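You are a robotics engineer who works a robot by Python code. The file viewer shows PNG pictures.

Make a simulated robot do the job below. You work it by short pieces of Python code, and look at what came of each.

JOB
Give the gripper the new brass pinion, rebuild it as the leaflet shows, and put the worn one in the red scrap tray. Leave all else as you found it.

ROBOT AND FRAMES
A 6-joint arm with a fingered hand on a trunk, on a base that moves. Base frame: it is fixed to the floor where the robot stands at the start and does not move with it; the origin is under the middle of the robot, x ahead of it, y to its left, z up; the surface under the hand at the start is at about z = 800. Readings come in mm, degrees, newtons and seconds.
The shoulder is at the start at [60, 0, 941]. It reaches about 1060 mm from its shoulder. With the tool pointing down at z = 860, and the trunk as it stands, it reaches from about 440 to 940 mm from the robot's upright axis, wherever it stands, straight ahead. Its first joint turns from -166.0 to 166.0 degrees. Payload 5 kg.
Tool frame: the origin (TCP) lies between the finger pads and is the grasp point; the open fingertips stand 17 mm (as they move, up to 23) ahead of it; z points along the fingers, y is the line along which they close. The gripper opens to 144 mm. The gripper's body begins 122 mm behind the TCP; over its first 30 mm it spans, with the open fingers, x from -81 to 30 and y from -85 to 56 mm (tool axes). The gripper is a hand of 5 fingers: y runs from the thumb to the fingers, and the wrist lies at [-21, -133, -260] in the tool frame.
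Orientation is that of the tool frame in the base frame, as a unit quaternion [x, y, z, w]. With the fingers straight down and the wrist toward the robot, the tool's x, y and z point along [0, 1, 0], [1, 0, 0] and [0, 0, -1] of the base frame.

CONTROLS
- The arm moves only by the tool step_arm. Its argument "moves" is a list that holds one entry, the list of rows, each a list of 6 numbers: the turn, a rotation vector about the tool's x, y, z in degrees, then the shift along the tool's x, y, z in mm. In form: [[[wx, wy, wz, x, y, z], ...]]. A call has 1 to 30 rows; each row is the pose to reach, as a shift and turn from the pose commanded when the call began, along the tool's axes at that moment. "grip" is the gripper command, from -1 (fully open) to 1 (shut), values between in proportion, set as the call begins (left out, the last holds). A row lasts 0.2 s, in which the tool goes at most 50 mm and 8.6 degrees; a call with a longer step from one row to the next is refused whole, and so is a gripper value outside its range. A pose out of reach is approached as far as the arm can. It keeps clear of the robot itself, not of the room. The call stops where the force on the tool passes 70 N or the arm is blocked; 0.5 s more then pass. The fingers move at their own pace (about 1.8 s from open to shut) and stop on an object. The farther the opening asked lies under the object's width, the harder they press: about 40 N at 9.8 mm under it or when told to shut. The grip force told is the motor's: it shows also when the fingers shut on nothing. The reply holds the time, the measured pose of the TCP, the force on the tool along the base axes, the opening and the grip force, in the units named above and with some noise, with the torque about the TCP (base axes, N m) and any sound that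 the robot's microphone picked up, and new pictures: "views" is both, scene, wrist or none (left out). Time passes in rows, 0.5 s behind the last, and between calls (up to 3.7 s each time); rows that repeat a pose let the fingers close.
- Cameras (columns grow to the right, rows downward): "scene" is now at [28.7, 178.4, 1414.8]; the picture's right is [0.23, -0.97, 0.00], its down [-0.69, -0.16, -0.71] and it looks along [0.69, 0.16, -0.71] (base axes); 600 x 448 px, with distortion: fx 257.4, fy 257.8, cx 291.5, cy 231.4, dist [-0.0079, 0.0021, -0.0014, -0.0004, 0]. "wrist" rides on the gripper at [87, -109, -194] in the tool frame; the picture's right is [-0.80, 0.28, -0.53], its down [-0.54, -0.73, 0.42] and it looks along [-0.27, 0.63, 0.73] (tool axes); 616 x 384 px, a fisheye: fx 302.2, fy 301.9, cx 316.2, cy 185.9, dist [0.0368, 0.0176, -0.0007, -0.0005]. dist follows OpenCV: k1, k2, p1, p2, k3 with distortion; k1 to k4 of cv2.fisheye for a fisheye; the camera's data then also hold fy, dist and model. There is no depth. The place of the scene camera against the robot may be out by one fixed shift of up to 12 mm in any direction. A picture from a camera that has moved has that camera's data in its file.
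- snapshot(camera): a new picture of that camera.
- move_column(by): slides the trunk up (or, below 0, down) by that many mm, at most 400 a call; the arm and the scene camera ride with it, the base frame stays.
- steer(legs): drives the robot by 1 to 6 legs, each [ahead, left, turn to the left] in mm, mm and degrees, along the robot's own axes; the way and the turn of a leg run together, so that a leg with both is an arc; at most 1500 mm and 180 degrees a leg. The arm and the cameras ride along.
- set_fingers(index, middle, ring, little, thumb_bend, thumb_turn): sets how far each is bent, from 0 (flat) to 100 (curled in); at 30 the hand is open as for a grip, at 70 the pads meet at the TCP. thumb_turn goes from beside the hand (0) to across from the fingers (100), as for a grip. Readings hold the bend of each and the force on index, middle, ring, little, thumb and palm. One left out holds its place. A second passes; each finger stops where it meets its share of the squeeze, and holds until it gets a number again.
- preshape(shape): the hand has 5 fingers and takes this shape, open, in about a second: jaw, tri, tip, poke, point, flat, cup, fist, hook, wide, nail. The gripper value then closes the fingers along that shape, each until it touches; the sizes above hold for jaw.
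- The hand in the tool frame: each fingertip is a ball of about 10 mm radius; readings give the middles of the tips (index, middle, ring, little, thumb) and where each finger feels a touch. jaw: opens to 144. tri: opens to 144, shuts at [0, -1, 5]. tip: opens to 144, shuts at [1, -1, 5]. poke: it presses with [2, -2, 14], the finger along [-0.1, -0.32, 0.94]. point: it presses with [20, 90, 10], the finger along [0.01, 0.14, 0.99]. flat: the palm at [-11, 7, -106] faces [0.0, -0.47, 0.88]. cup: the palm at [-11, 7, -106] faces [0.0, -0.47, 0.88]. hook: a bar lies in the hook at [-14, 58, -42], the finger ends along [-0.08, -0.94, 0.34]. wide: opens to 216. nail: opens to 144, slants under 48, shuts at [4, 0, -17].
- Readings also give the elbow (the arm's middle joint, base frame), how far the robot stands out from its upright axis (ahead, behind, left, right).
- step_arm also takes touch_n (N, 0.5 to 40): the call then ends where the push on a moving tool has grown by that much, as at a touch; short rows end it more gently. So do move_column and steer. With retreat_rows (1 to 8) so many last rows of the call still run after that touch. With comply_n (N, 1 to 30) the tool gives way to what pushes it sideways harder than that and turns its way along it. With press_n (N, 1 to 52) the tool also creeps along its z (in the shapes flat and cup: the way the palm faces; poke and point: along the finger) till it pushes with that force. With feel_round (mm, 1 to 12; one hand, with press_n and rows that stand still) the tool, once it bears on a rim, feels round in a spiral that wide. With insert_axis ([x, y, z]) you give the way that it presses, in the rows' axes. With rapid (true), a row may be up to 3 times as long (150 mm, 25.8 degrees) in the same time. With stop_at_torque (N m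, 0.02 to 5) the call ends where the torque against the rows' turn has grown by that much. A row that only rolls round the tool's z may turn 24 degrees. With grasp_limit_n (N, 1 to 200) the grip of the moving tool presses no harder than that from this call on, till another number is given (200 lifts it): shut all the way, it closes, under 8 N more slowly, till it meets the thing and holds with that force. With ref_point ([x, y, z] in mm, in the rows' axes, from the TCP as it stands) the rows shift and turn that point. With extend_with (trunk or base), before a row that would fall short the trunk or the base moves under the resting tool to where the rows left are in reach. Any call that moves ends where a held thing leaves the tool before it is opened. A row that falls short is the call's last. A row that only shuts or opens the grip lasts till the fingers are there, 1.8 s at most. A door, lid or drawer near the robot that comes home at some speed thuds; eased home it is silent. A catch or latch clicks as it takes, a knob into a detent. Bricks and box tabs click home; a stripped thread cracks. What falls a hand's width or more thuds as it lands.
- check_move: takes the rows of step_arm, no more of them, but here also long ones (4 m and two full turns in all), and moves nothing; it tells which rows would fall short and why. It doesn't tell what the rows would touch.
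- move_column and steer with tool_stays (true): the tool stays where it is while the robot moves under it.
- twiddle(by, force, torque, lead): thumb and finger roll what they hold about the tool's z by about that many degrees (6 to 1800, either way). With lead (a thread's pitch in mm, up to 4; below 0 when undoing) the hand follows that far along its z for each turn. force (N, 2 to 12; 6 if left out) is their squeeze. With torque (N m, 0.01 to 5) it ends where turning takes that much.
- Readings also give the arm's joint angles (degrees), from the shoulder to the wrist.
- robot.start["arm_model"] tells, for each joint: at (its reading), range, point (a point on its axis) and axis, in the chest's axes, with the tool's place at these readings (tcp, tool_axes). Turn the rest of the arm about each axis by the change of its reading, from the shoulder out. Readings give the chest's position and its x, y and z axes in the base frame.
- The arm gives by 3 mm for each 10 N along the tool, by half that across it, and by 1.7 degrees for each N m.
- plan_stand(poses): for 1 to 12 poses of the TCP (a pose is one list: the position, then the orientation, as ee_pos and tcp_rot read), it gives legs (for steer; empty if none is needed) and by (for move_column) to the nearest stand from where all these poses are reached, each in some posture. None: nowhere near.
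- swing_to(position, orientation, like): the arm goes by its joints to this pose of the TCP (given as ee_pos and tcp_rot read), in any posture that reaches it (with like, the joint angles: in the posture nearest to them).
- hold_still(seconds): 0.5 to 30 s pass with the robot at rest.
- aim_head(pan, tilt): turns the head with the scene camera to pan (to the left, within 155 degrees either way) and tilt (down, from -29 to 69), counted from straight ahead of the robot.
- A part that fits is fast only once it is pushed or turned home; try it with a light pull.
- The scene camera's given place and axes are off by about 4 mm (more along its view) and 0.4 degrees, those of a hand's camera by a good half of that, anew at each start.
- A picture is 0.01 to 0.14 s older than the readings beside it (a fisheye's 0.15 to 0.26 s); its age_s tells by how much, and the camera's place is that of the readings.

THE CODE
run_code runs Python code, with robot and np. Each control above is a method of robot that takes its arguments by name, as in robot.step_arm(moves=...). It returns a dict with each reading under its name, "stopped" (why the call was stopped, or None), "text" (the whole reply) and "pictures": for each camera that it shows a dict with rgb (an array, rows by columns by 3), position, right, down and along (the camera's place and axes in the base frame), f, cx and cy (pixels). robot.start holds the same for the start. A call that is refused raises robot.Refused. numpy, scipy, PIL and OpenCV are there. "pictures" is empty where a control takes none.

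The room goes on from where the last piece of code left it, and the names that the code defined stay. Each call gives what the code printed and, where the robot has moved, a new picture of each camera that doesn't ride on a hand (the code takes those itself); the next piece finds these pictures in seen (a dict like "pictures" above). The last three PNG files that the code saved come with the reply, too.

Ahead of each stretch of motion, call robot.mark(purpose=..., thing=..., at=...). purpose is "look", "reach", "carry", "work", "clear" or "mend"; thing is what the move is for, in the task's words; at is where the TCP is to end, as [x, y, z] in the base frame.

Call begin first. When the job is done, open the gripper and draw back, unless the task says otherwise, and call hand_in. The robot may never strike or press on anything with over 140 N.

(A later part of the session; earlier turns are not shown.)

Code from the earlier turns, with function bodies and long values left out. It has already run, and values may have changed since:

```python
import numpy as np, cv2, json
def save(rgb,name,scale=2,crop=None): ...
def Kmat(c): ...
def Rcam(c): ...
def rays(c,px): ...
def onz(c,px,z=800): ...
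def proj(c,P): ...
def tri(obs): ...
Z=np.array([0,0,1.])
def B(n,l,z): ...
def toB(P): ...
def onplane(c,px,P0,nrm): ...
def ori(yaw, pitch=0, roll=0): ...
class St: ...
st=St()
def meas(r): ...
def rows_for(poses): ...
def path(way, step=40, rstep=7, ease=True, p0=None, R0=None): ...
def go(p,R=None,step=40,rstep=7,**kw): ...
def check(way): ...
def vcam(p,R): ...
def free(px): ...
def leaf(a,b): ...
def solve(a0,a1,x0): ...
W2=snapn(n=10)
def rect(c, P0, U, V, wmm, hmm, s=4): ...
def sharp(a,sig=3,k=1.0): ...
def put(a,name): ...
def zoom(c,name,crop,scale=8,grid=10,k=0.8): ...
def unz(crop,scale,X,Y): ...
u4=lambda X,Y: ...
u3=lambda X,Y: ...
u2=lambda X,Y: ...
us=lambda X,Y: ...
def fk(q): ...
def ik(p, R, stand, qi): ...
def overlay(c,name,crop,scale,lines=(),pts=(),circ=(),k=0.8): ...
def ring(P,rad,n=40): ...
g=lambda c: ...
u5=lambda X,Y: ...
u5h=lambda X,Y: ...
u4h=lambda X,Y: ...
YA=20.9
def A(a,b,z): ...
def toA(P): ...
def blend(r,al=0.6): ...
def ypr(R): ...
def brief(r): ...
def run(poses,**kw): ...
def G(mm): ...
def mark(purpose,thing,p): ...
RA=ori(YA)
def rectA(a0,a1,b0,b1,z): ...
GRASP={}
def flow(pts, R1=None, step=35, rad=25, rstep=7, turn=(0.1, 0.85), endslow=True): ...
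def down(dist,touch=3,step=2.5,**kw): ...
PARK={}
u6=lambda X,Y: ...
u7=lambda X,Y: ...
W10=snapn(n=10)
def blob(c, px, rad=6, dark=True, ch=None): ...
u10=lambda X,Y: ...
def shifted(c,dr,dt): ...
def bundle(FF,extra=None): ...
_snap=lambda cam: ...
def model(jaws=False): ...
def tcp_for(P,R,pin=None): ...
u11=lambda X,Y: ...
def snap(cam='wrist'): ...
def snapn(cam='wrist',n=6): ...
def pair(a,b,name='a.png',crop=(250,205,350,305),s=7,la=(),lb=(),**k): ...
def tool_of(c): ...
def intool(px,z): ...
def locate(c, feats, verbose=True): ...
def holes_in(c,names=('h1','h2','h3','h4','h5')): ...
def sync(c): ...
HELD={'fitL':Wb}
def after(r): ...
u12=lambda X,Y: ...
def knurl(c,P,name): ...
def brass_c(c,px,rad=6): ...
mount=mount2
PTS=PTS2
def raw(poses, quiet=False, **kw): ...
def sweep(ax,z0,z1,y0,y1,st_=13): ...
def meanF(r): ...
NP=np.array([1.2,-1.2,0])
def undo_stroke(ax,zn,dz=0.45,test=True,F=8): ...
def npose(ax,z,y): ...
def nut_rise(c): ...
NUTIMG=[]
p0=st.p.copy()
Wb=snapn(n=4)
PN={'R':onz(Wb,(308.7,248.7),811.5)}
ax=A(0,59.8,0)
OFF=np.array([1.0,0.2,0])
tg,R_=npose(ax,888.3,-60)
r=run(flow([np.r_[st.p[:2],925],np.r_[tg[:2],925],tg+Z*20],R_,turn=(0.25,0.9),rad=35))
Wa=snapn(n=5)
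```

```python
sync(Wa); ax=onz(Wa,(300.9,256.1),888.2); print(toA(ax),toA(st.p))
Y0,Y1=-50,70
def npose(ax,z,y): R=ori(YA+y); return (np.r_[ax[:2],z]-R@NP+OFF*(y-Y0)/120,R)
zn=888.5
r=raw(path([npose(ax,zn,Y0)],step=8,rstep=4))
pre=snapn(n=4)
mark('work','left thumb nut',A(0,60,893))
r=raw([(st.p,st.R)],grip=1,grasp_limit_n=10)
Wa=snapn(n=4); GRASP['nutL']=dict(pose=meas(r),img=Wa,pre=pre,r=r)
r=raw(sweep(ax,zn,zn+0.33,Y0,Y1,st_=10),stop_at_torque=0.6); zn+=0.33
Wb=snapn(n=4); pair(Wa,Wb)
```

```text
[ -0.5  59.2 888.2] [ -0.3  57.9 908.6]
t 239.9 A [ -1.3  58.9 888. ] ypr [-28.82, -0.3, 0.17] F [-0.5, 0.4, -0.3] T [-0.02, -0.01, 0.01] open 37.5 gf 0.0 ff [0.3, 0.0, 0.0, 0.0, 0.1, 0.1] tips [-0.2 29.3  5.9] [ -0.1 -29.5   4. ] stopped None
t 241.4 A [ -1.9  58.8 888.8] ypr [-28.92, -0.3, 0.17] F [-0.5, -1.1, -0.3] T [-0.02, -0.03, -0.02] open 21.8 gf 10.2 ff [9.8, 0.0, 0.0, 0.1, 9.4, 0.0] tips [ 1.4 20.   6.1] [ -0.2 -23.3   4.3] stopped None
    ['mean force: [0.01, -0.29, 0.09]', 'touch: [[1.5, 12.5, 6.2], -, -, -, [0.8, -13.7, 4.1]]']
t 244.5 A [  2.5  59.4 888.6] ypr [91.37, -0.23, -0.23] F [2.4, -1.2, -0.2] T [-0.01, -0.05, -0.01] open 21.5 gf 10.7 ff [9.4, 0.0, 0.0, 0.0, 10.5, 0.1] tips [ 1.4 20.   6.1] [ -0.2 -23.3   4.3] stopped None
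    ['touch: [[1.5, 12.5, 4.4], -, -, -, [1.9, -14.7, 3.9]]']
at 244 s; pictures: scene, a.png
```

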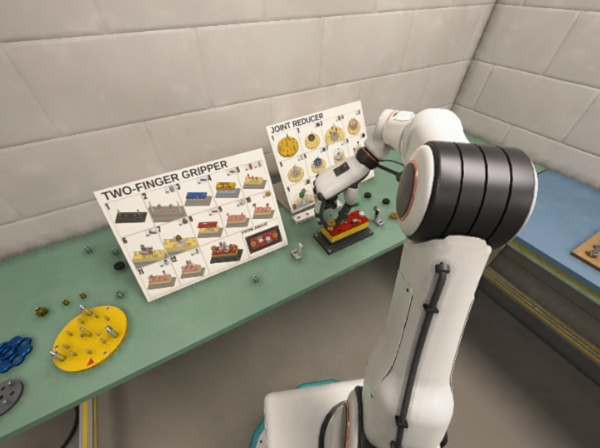

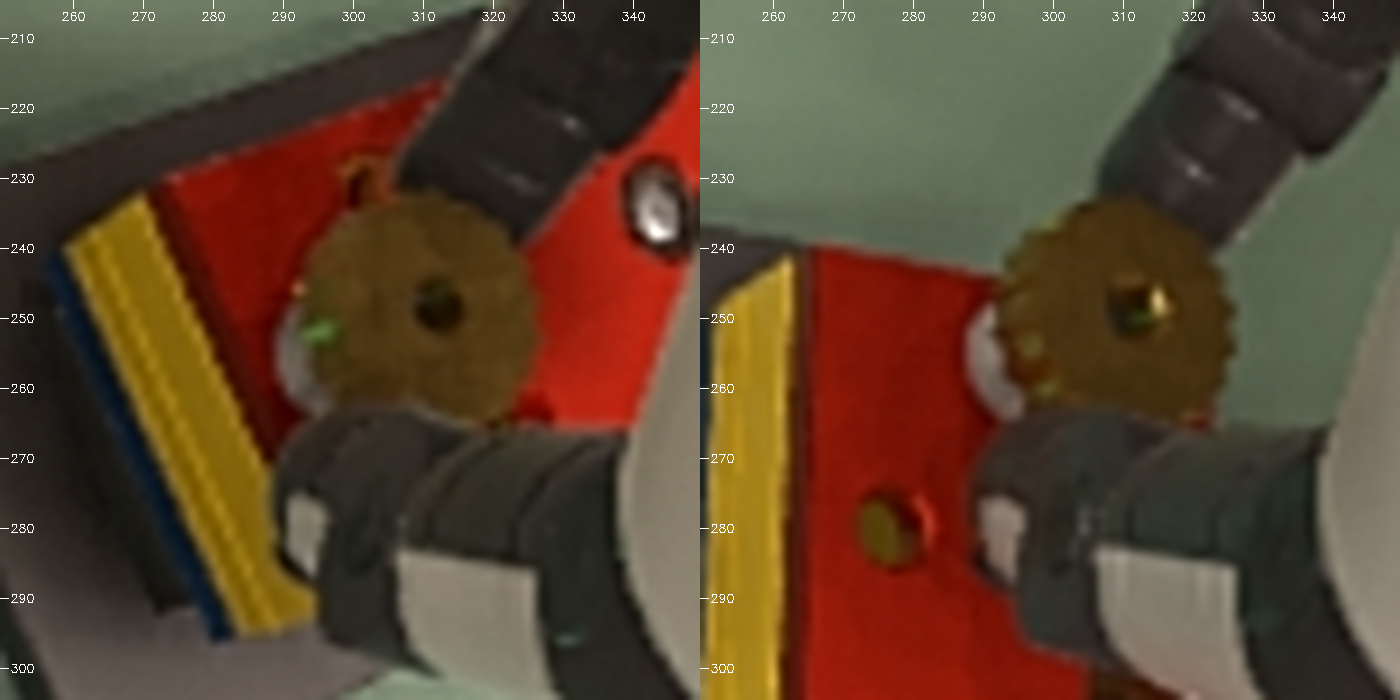

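```python
OFF=OFF+np.array([0.7,-0.3,0])
def undo_stroke(ax,zn,dz=0.333,test=True,F=8):
    r=raw([npose(ax,zn,Y1)]+sweep(ax,zn,zn,Y1,Y0),quiet=True,grip=G(36))
    if r['stopped']: return r,zn
    rows=[(st.p,st.R)]+sweep(ax,zn,zn+dz,Y0,Y1)
    if test: rows+=[npose(ax,zn+dz+1.5,Y1)]+[npose(ax,zn+dz+3.5,Y1)]*3
    r=raw(rows,grip=1,grasp_limit_n=F,quiet=True)
    print(r['time_s'],toA(r['ee_pos']),'F',meanF(r),r['finger forces'][0],r['finger forces'][4],[l for l in r['text'].split('\n') if l.startswith(('touch','heard'))])
    return r,zn+dz
turns=1/3; NUTIMG=[Wb]
for i in range(8):
    r,zn=undo_stroke(ax,zn,test=False); turns+=1/3
    NUTIMG.append(snapn(n=3))
    if r['stopped'] or np.linalg.norm(r['contact_force'])>9: break
print(turns,zn)
put(np.hstack([overlay(c,None,(265,225,335,295),5) for c in NUTIMG[::2]]),'a.png')
```

```text
252.3 [  4.3  59.2 889.2] F [-1.7  1.1 -0.4] 6.3 5.3 ['touch: [[3.1, 13.0, 6.5], -, -, -, [3.1, -14.8, 3.9]]']
259.9 [  3.9  60.1 888.3] F [-4.  -1.9  0. ] 6.3 7.7 ['touch: [[1.2, 12.1, 6.0], -, -, -, [3.2, -14.7, 4.4]]']
268.3 [  3.7  59.9 888.6] F [-5.4  0.3 -0.6] 7.5 7.8 ['touch: [[0.8, 11.6, 5.2], -, -, -, [1.4, -14.0, 4.6]]']
276.6 [  3.   59.5 890.4] F [-6.4 -1.2  0.1] 7.2 8.2 ['touch: [[0.9, 13.4, 5.4], -, -, -, [1.1, -13.4, 3.7]]']
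284.6 [  3.4  60.2 890. ] F [-3.  -1.6  1.8] 6.9 9.3 ['touch: [[1.2, 13.0, 5.2], -, -, -, [0.0, -14.0, 3.8]]']
293.3 [  2.5  61.7 889.9] F [-2.9 -1.   0.3] 6.9 8.1 ['touch: [[1.3, 11.4, 5.4], -, -, -, [0.3, -15.1, 3.7]]']
301.2 [  3.7  59.1 891. ] F [-4.1 -1.1 -0.3] 6.5 8.0 ['touch: [[2.4, 12.2, 5.6], -, -, -, [3.4, -15.2, 5.2]]']
309.4 [  3.5  59.2 891.5] F [-4.4 -1.9  1.7] 6.9 8.3 ['touch: [[1.6, 13.1, 5.0], -, -, -, [2.5, -15.0, 4.3]]']
3.0 891.4939999999998
at 309 s; pictures: scene, a.png
```

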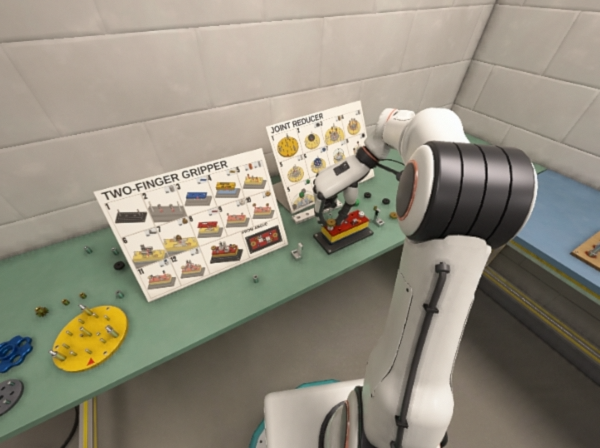

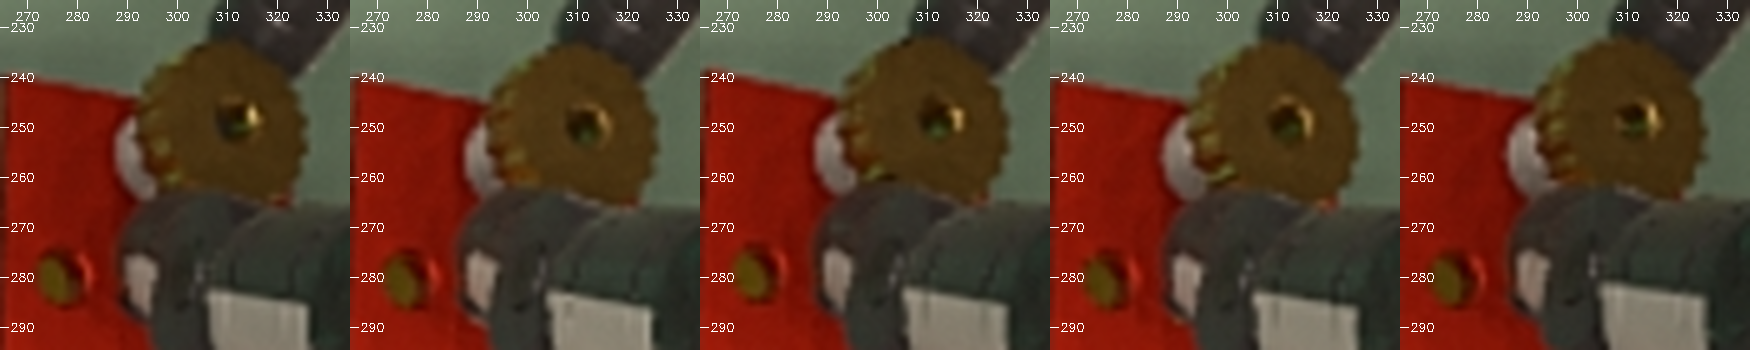

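```python
OFF=OFF+np.array([-0.9,-0.3,0]); NUTIMG=[]
for i in range(6):
    r,zn=undo_stroke(ax,zn,test=turns>3.2); turns+=1/3
    NUTIMG.append(snapn(n=3))
    if r['stopped'] or (turns>3.5 and meanF(r)[2]>-1.2): break
print(turns,zn)
put(np.hstack([overlay(c,None,(265,225,335,295),4) for c in NUTIMG]),'a.png')
```

```text
317.6 [  2.5  59.2 889.6] F [-2.9 -1.4 -0.3] 7.0 9.2 ['touch: [[2.0, 12.8, 5.1], -, -, -, [1.7, -14.1, 4.8]]']
326.0 [  3.3  61.1 891.4] F [ 0.9  1.3 -5.3] 6.8 6.3 ['touch: [[2.4, 12.2, 5.7], -, -, -, [2.4, -15.0, 3.5]]']
333.5 [  2.6  60.4 892.3] F [ 0.9  0.4 -5.1] 6.1 5.9 ['touch: [[2.3, 13.2, 5.6], -, -, -, [1.9, -15.6, 4.6]]']
340.8 [  1.9  59.  893.3] F [ 0.1  2.4 -0.3] 8.3 6.0 ['touch: [[-0.2, 12.0, 6.4], -, -, -, [1.6, -14.9, 4.5]]']
4.333333333333333 892.8259999999997
at 341 s; pictures: scene, a.png
```

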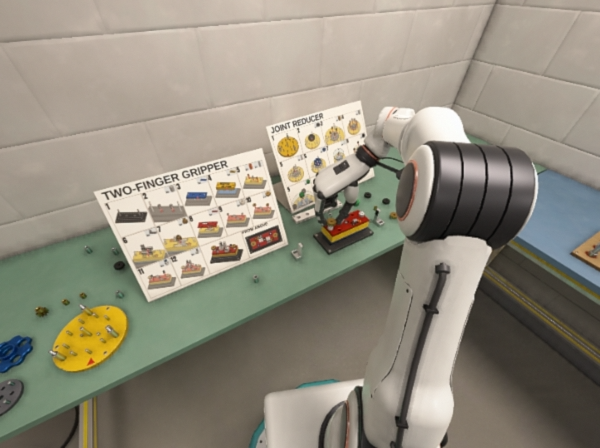

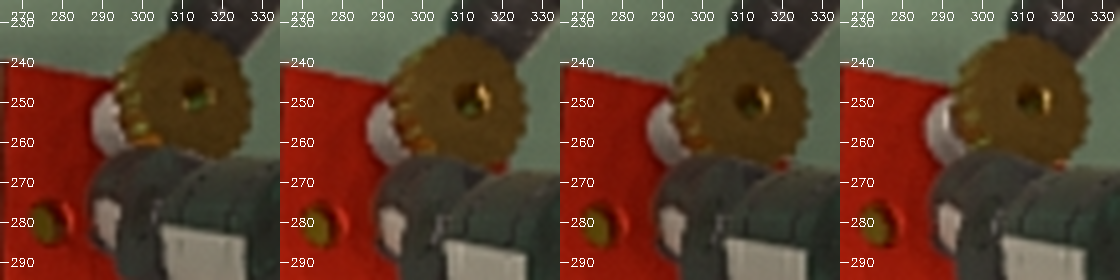

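```python
mark('carry','left thumb nut',A(-15,-310,818))
p0=st.p.copy()
r=run([(p0+Z*d,st.R) for d in (2,4.5,8,12,17)],touch_n=4)
assert not r['stopped']
Wa=snapn(n=4); HELD['nutL']=Wa
r=run(flow([st.p+Z*14,A(-14,-310,925),A(-14,-310,824)],RA,turn=(0.05,0.6),rad=40,step=42))
r=down(10,touch=2.5,step=2)
PARK['nutL']=dict(pose=meas(r),img=snapn(n=3))
mark('clear','left thumb nut',st.p+Z*30)
r=run([(st.p+Z*0.5,st.R)],grip=G(36))
Wb=snapn(n=4); PARK['nutL']['free']=Wb; pair(Wa,Wb)
```

```text
t 342.6 A [  0.8  60.6 912. ] ypr [91.03, 0.0, 0.11] F [-0.5, -0.3, -1.4] T [0.04, 0.0, 0.0] open 22.6 gf 8.0 ff [7.2, 0.1, 0.1, 0.1, 7.1, 0.0] tips [ 1.  19.7  5.5] [ -0.5 -24.3   3.5] stopped None
    ['touch: [[-0.3, 11.9, 5.5], -, -, -, [2.2, -14.6, 3.7]]']
t 347.8 A [ -15.7 -310.4  822.1] ypr [21.09, 0.19, 0.13] F [0.2, -0.4, 0.1] T [0.0, 0.02, 0.01] open 22.6 gf 8.6 ff [7.1, 0.0, 0.0, 0.1, 7.1, 0.0] tips [ 1.  19.7  5.5] [ -0.5 -24.3   3.5] stopped None
    ['touch: [[-0.3, 11.8, 5.4], -, -, -, [0.5, -14.5, 4.3]]']
t 349.2 A [ -14.5 -309.9  817.7] ypr [21.09, 0.19, 0.13] F [0.0, -0.5, 0.1] T [0.02, 0.02, 0.02] open 22.3 gf 8.3 ff [8.9, 0.0, 0.0, 0.0, 7.4, 0.1] tips [ 1.1 19.6  6. ] [ -0.5 -24.3   3.5] stopped stopped in row 4: the force on the tool changed by as much as was asked; the commanded pose now lies on the row's line, as far along as the tool got
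    ['touch: [[0.7, 14.6, 8.4], -, -, -, [0.6, -15.2, 4.2]]', "stopped in row 4: the force on the tool changed by as much as was asked; the commanded pose now lies on the row's line, as far along as the tool got"]
t 350.7 A [ -15.2 -310.   817.6] ypr [21.09, 0.12, 0.22] F [-0.6, 0.5, 0.5] T [0.01, 0.0, 0.02] open 34.3 gf 0.0 ff [0.0, 0.0, 0.0, 0.1, 0.1, 0.0] tips [ 0.5 28.3  5.4] [ -0.2 -29.4   3.9] stopped None
at 351 s; pictures: scene, a.png
```

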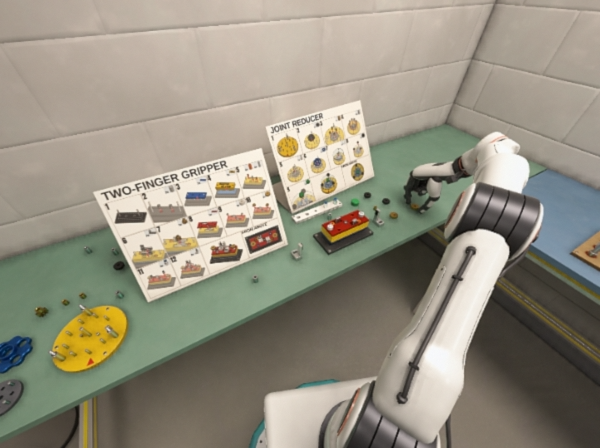

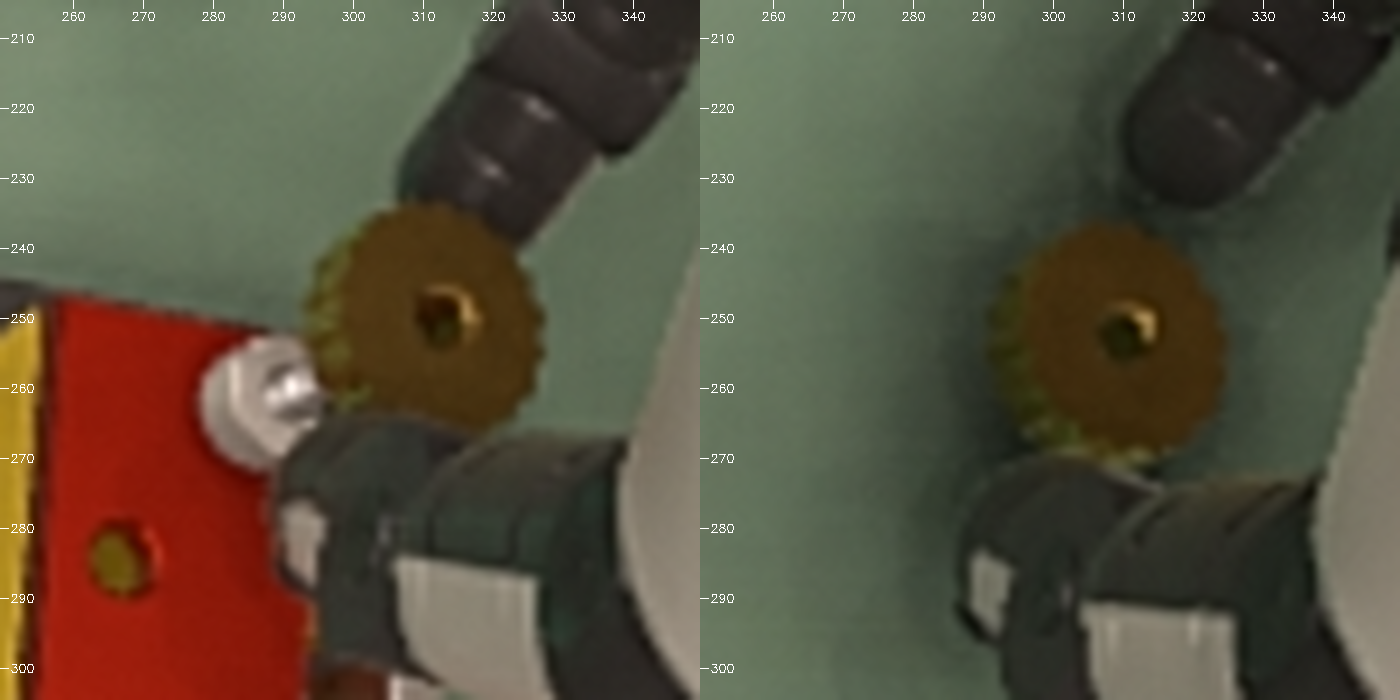

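```python
W13=snapn(n=10); PN['L']=onz(W13,(310.3,251.8),811.5); print(toA(PN['L']))
save(W13['rgb'],'w.png',2)
def cyl(b,r,z0,z1,a=0): return [ring(A(a,b,z0),r),ring(A(a,b,z1),r)]
c=HELD['nutL']
a1=overlay(c,None,(270,245,310,280),18,cyl(60,8.5,863.5,873.5)+[ring(A(0,60,879),2.5)]); 
px=proj(W13,A(0,-60,870))[0].astype(int); print(px)
a2=overlay(W13,None,(px[0]-20,max(px[1]-17,0),px[0]+20,max(px[1]-17,0)+35),18,cyl(-60,8.5,863.5,873.5)+[ring(A(0,-60,879),2.5)])
put(np.hstack([a1,a2]),'a.png')
```

```text
[ -15.3 -310.   811.5]
[64  7]
at 351 s; pictures: w.png, a.png
```

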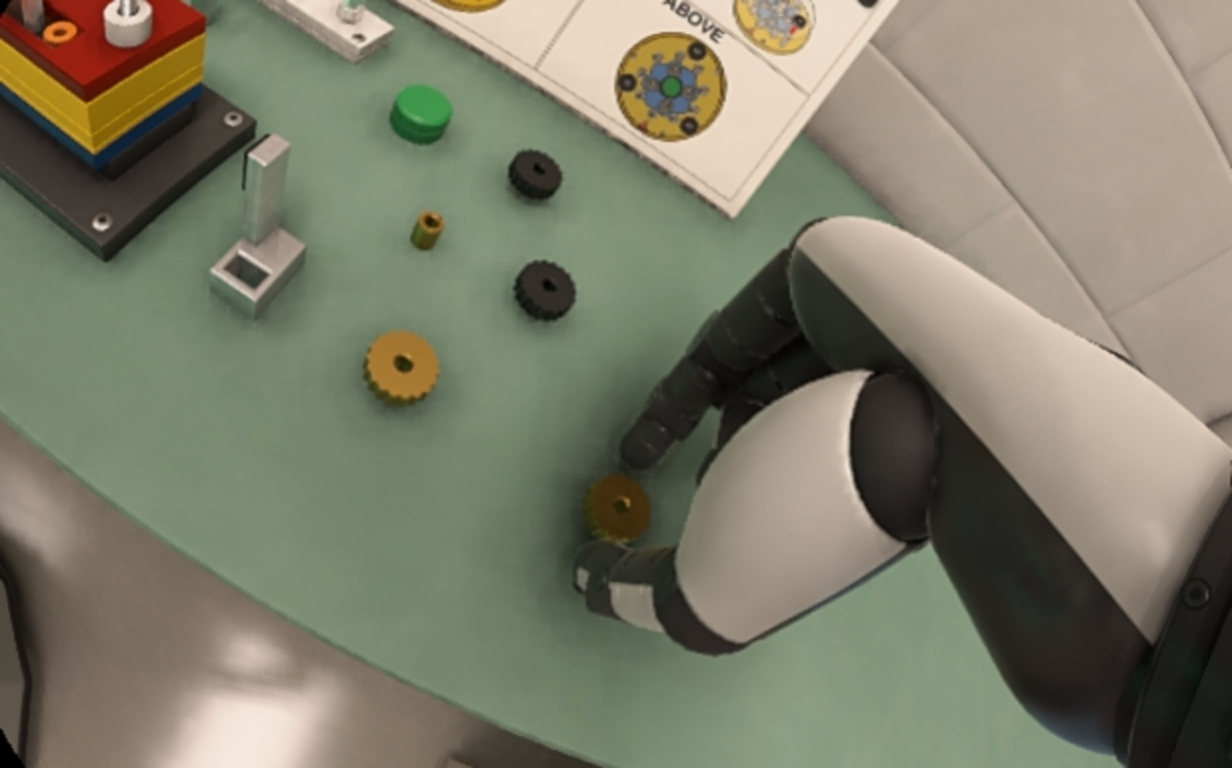

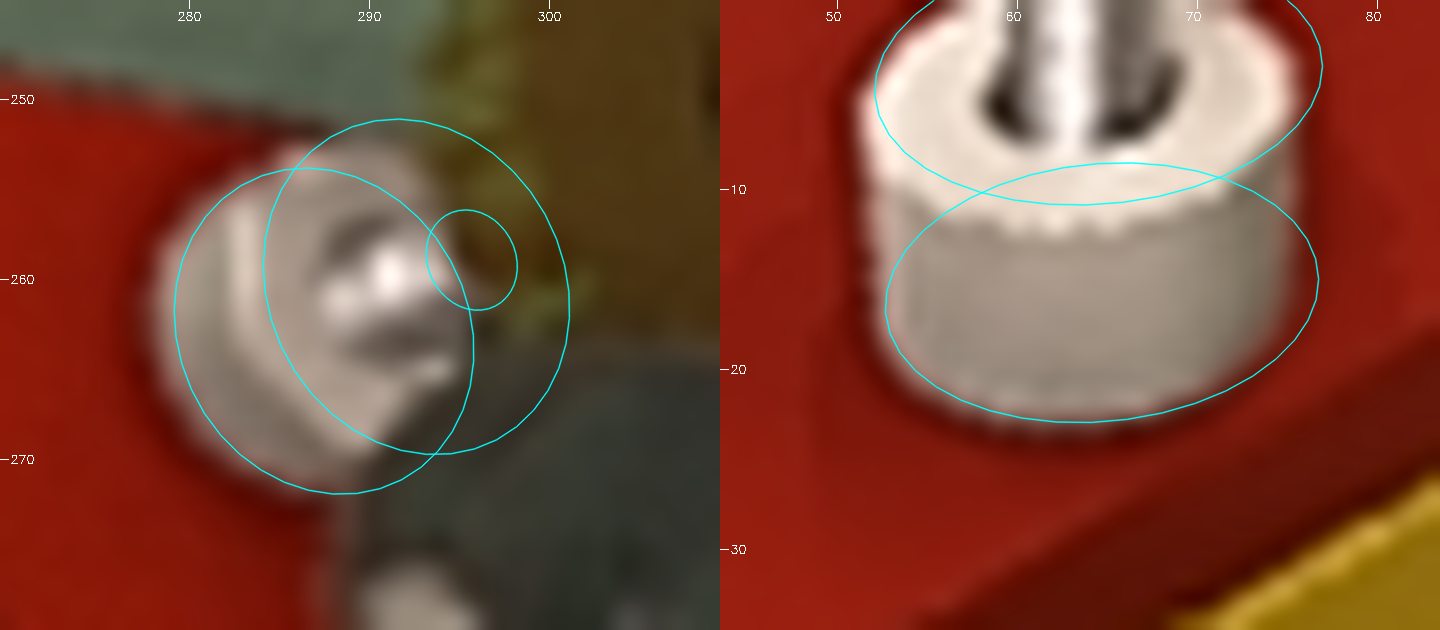

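```python
P,e=tri([(PARK['nutR']['free'],blob(PARK['nutR']['free'],(308.7,248.7),7)[0]),(W13,blob(W13,(201,181.5),7)[0])]); print('nutR parked',toA(P),e)
tg=tcp_for(A(0,-59.8,874),RA,np.array([1.0,-1.6,4.7]))
mark('reach','right spacer',tg)
r=run(flow([np.r_[st.p[:2],918],np.r_[tg[:2],918],tg+Z*20],RA,rad=35),grip=G(30))
Wa=snapn(n=5)
overlay(Wa,'a.png',(200,190,340,325),9,cyl(-60,8.5,863.5,872.5)+[ring(A(0,-60,883),2.5)]+[m for i,m in enumerate(model()) if i in (0,1,6,7,12,13)])
```

```text
nutR parked [ -14.9 -208.8  812.4] [array([ 0.2, -0.4]), array([-0.3,  0.4])]
t 354.2 A [  1.6 -61.  900.4] ypr [20.78, -0.19, -0.13] F [-0.1, -0.5, 0.7] T [0.0, 0.0, 0.0] open 31.3 gf 0.0 ff [0.0, 0.0, 0.0, 0.0, 0.1, 0.0] tips [ 0.9 25.   5.9] [ -0.9 -27.1   3.9] stopped None
at 354 s; pictures: scene, a.png
```

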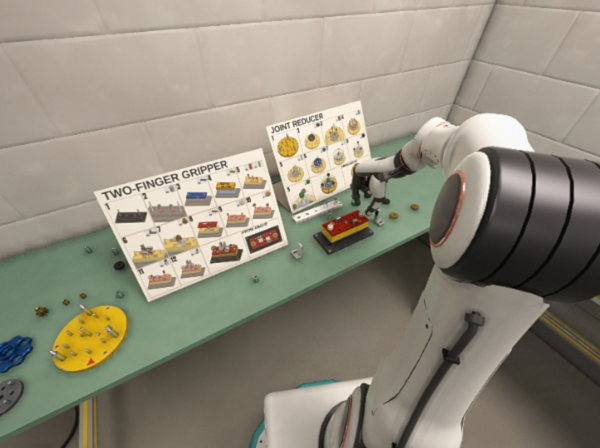

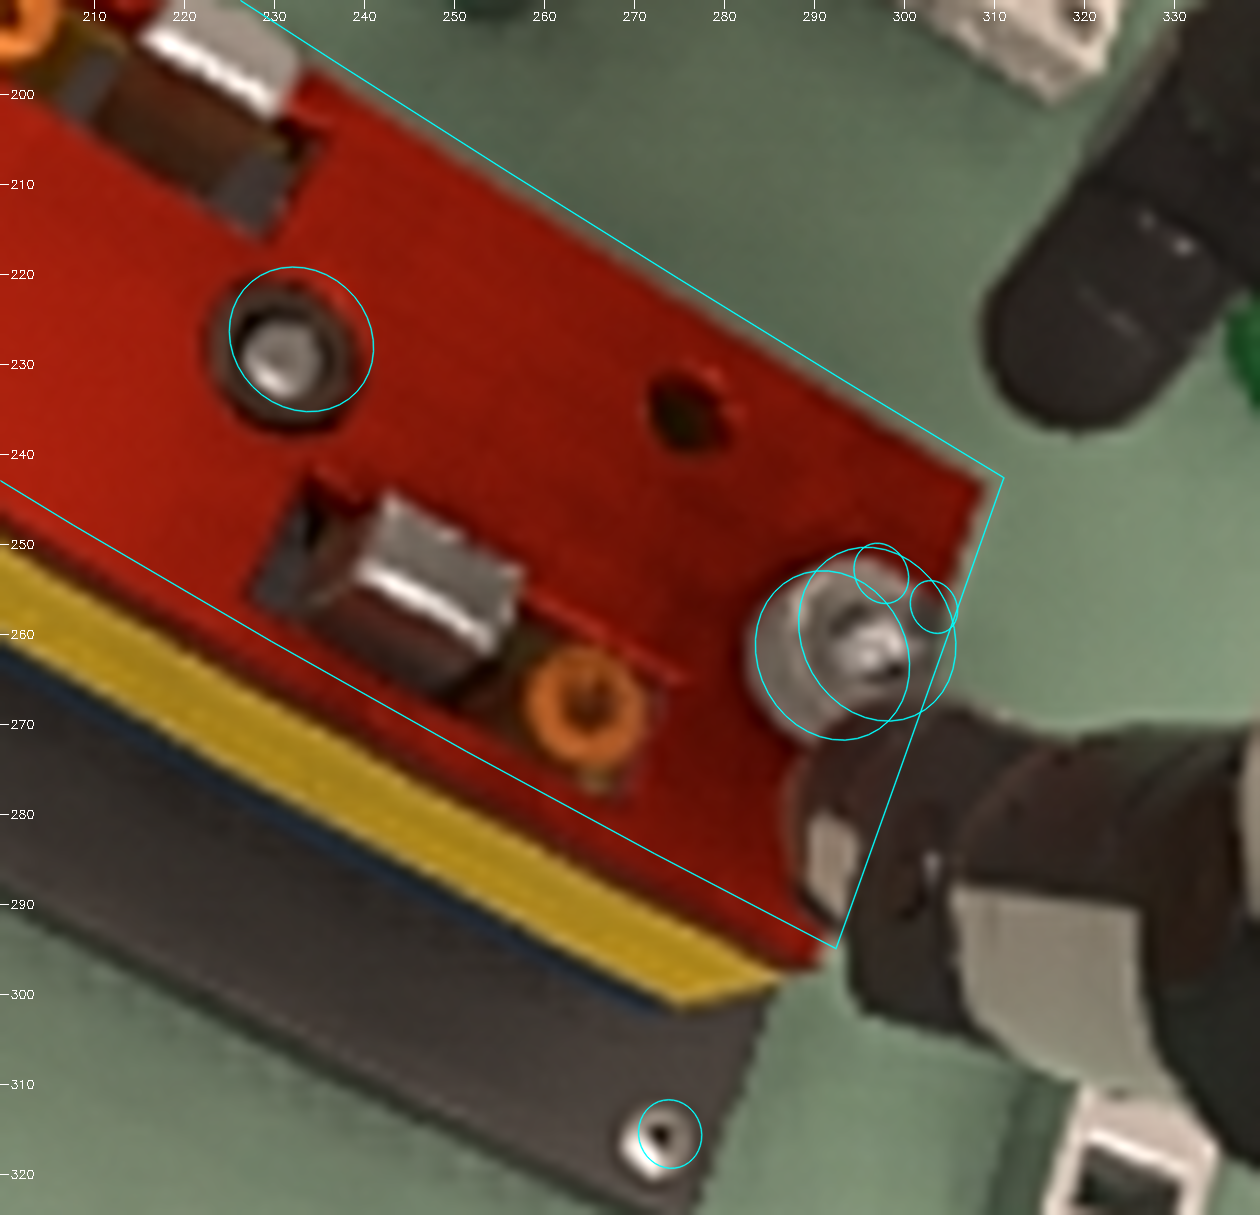

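```python
def cor(c): return shifted(c,mount[:3],mount[3:])
m=cyl(60,8.5,863.5,872.5)+cyl(60,13.5,878.2,888.2)
a1=overlay(cor(W10),None,(70,50,125,110),11); a2=overlay(cor(W10),None,(70,50,125,110),11,m)
b1=overlay(cor(W2),None,(440,295,495,335),11); b2=overlay(cor(W2),None,(440,295,495,335),11,m)
put(np.vstack([np.hstack([a1,a2]),np.hstack([b1,b2])]),'a.png')
Pn=A(-14.9,-208.8,0)
put(np.hstack([overlay(W13,None,(175,160,230,215),11),overlay(W13,None,(175,160,230,215),11,[ring(Pn+Z*812.4,13.5),ring(Pn+Z*802.4,13.5)])]),'b.png')
```

```text
at 354 s; pictures: a.png, b.png
```

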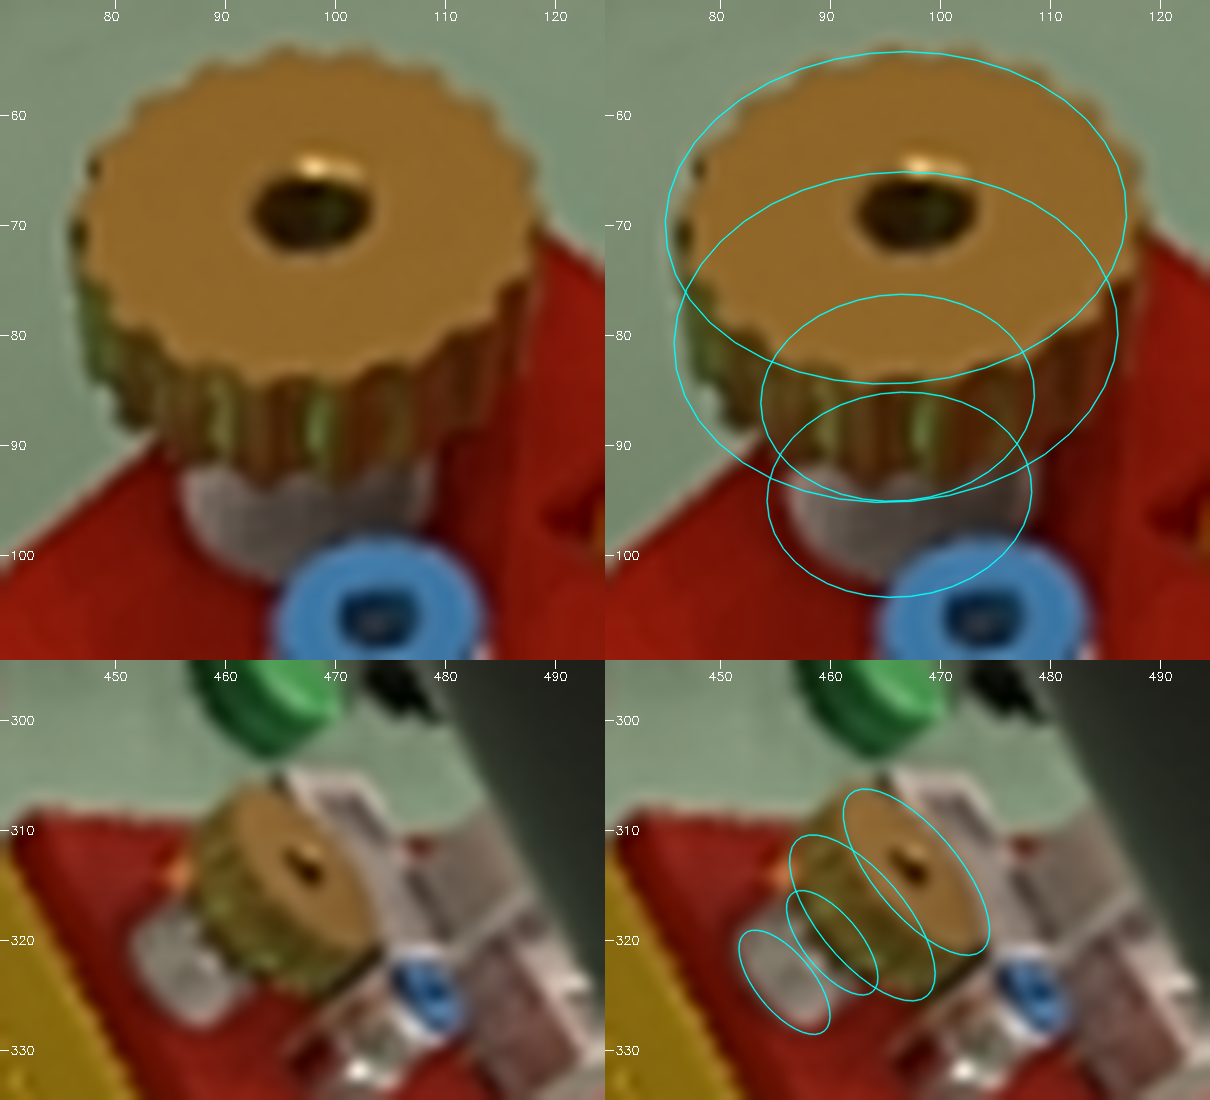

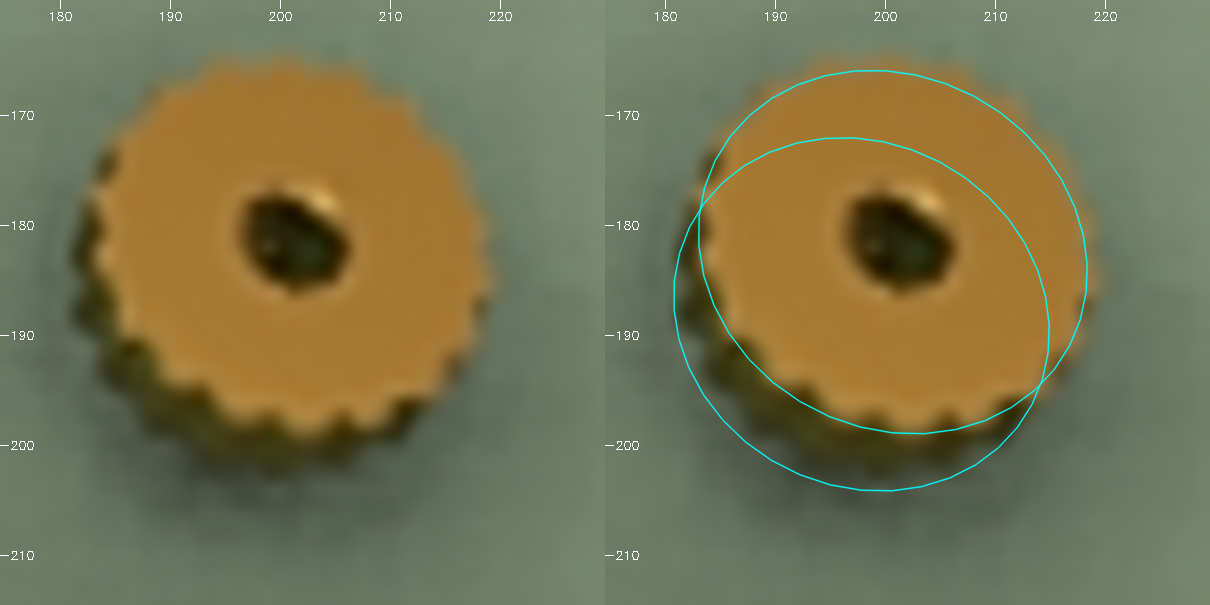

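```python
uz=lambda X,Y:unz((200,190),9,X,Y)
Wl=locate(Wa,[(PTS['pin'],uz(283,356)),(PTS['bufR'],uz(586,706)),(PTS['scrFR'],uz(660,1141)),(PTS['covFR'],uz(818,964)),(PTS['covBR'],uz(986,485))])
print(toA(tool_of(Wa)[0]), 'spacer top',toA(onz(Wl,uz(862,642),872.5)),'hole',toA(onz(Wl,uz(690,410),863.5)))
sync(Wl)
tg=tcp_for(A(0,-59.6,874),RA,np.array([1.0,-1.6,4.7]))
r=run([(tg+Z*d,RA) for d in (18,13,9,6,4,2,0.5,-1,-2.5,-4)],touch_n=2)
pre=snapn(n=4)
r=run([(st.p,st.R)],grip=1,grasp_limit_n=5)
Wa=snapn(n=4); GRASP['spR']=dict(pose=meas(r),img=Wa,pre=pre,r=r); pair(pre,Wa)
```

```text
locate [0.08, 0.08, 0.02, 0.78, -0.94, -0.51] res [[-0.1, -0.0], [-0.1, 0.1], [-0.2, 0.0], [0.0, 0.1], [0.6, -0.3]] tcp moves [0.9 0.3 1.4] tcp A [  3.7 -59.9 900.9]
[  2.7 -59.9 899.5] spacer top [  0.1 -59.5 872.5] hole [ 17.  -37.4 863.5]
t 356.1 A [  1.7 -59.8 880.7] ypr [20.78, -0.19, -0.13] F [-0.4, 0.0, 0.2] T [0.02, -0.01, -0.01] open 31.3 gf 0.1 ff [0.0, 0.0, 0.1, 0.0, 0.1, 0.0] tips [ 0.9 25.   5.9] [ -0.3 -26.3   4. ] stopped stopped in row 7: the force on the tool changed by as much as was asked; the commanded pose now lies on the row's line, as far along as the tool got
    ["stopped in row 7: the force on the tool changed by as much as was asked; the commanded pose now lies on the row's line, as far along as the tool got"]
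t 357.0 A [  1.8 -61.7 881.9] ypr [20.78, -0.19, -0.13] F [-0.5, -0.1, 2.2] T [-0.02, 0.06, -0.01] open 20.4 gf 0.0 ff [0.0, 0.0, 0.0, 0.0, 2.0, 0.1] tips [ 0.8 22.1  4.9] [ -0.9 -19.7   5.3] stopped None
    ['mean force: [0.07, -0.06, 1.02]', 'touch: [-, -, -, -, [4.7, -26.0, 17.4]]']
at 357 s; pictures: scene, a.png
```

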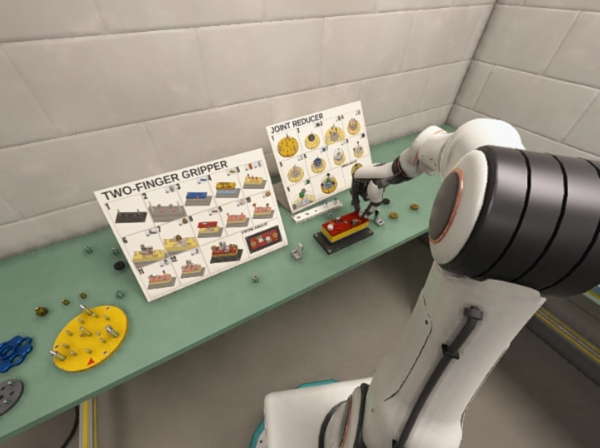

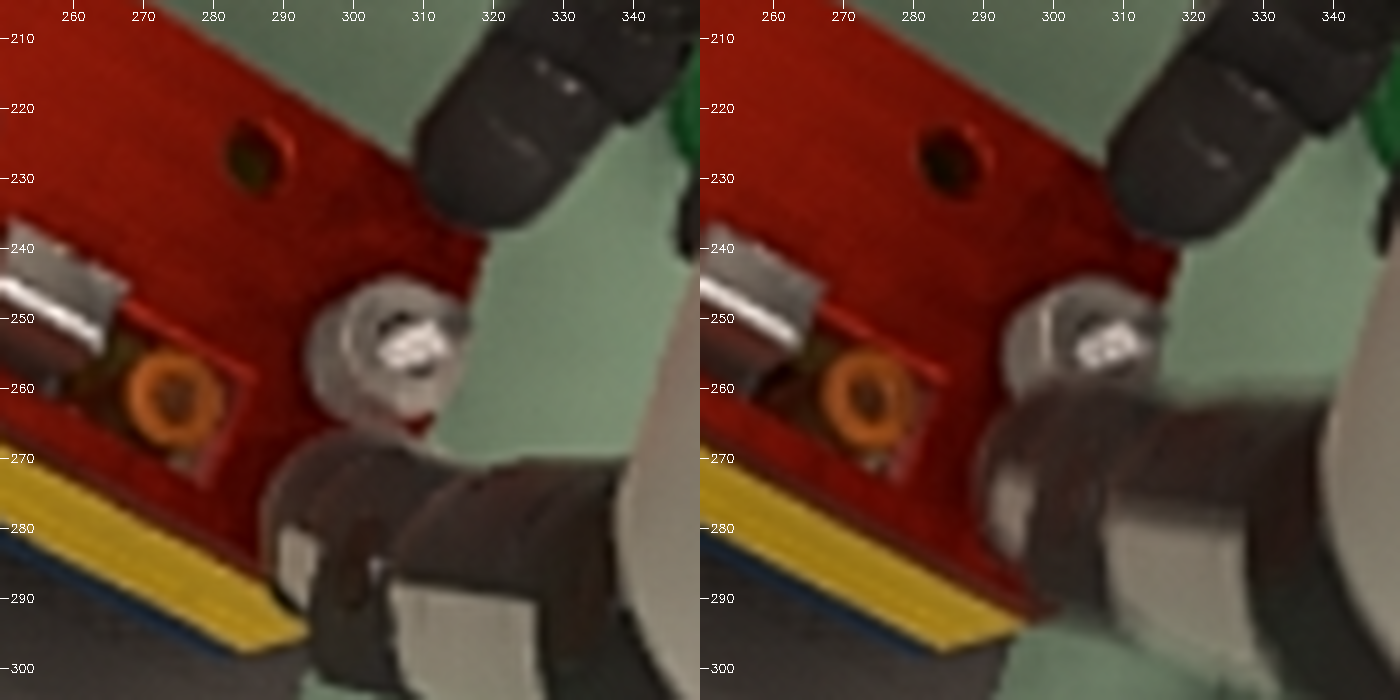

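```python
r=robot.hold_still(seconds=0.5); brief(r)
Wa=snapn(n=4); GRASP['spR']=dict(pose=meas(r),img=Wa,pre=pre,r=r); pair(pre,Wa)
```

```text
t 358.3 A [  1.4 -61.9 880.9] ypr [20.78, 0.03, 0.16] F [-3.6, -1.6, 1.4] T [-0.04, 0.03, 0.0] open 17.4 gf 5.4 ff [0.3, 0.1, 0.0, 0.0, 4.0, 0.1] tips [ 1.  15.4  3.9] [  0.1 -16.5   3.8] stopped None
    ['mean force: [-3.73, -0.88, 0.46]', 'touch: [[1.3, 7.2, 8.4], -, -, -, [0.6, -7.7, 8.2]]']
at 358 s; pictures: scene, a.png
```

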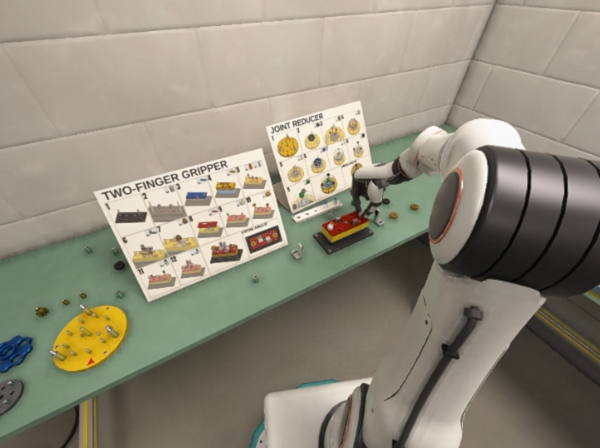

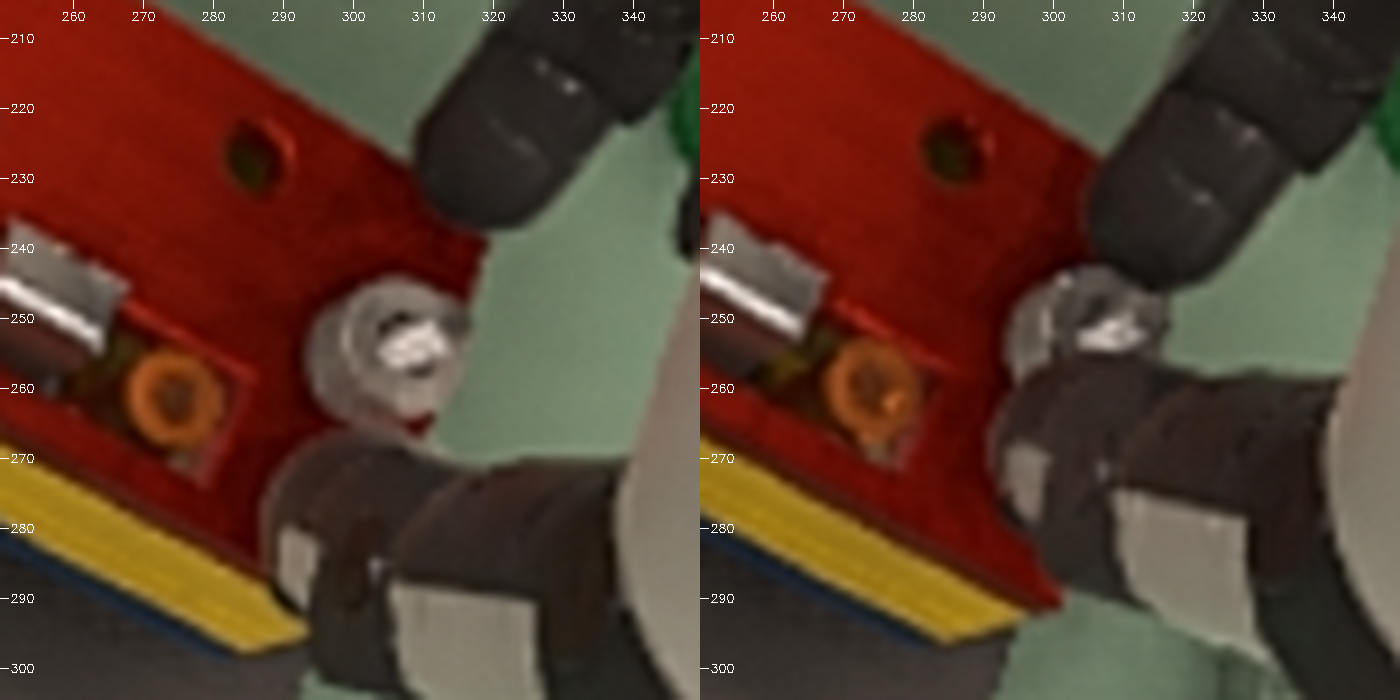

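```python
mark('mend','right spacer',A(-1,-63,870))
r=run([(st.p,st.R),(st.p+Z*6,st.R),(st.p+Z*14,st.R)],grip=G(32))
r=robot.preshape(shape='nail'); brief(r)
r=run([(st.p,st.R)],grip=G(28),grasp_limit_n=200); print(r['text'])
Wa=snapn(n=4); overlay(Wa,'a.png',(240,190,380,320),8)
S=snapn('scene',8); zoom(S,'b.png',(330,160,400,240),11)
```

```text
t 359.8 A [  3.  -60.9 894.9] ypr [20.78, -0.07, 0.09] F [0.2, 0.7, 0.5] T [0.0, -0.02, 0.01] open 30.3 gf 0.0 ff [0.0, 0.1, 0.0, 0.1, 0.0, 0.0] tips [-0.6 26.3  6.2] [  0.6 -26.8   3.6] stopped None
t 360.7 A [  2.9 -61.  895. ] ypr [20.78, 0.0, 0.0] F [-0.5, 0.6, -0.1] T [0.01, 0.01, 0.02] open 139.0 gf 0.1 ff [0.0, 0.0, 0.0, 0.0, 0.0, 0.1] tips [-0.2 81.7  3.7] [  0.6 -82.4   2.9] stopped None
t 362.6 A [  2.9 -61.  895. ] ypr [20.78, 0.0, 0.0] F [-0.1, 0.4, 0.8] T [0.01, -0.03, 0.01] open 43.4 gf 0.1 ff [0.0, 0.0, 0.1, 0.0, 0.0, 0.1] tips [  2.8  28.1 -16.5] [  2.3 -31.9 -18.5] stopped None
    ['mean force: [-0.04, 0.1, -0.03]']
time_s: 362.6
ee_pos: [648.2, -314.3, 895.0]
tcp_rot: [0.568, 0.823, 0.0, 0.0]
contact_force: [-0.1, 0.4, 0.8]
mean force: [-0.04, 0.1, -0.03]
torque: [0.01, -0.03, 0.01]
opening: 43.4
grip_force: 0.1
shape: nail
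bend: [71.0, 93.0, 95.0, 96.0, 48.0, 100.0]
finger forces: [0.0, 0.0, 0.1, 0.0, 0.0, 0.1]
fingertips: [[2.8, 28.1, -16.5], [-12.6, -6.2, -66.6], [-35.8, -10.4, -77.7], [-51.3, -11.4, -87.8], [2.3, -31.9, -18.5]]
joint angles: [27.5, 10.4, 0.0, 102.8, 23.5, 55.0, -84.9]
elbow: [181.3, -200.6, 1281.6]
joints allow a turn about the tool's z of: [30.0, -80.0]
trunk travel left (down, up): [-350.0, 240.0]
robot x, y, heading: [29.8, -148.2, -0.3]
stands out: [699.0, 319.0, 319.0, 319.0]
chest position: [32.4, -149.8, 941.0]
chest axes: [[1.0, -0.0059, -0.0009], [0.0059, 1.0, 0.0001], [0.0009, -0.0002, 1.0]]
head pan, tilt: [-8.0, 45.0]
at 363 s; pictures: scene, a.png, b.png
```

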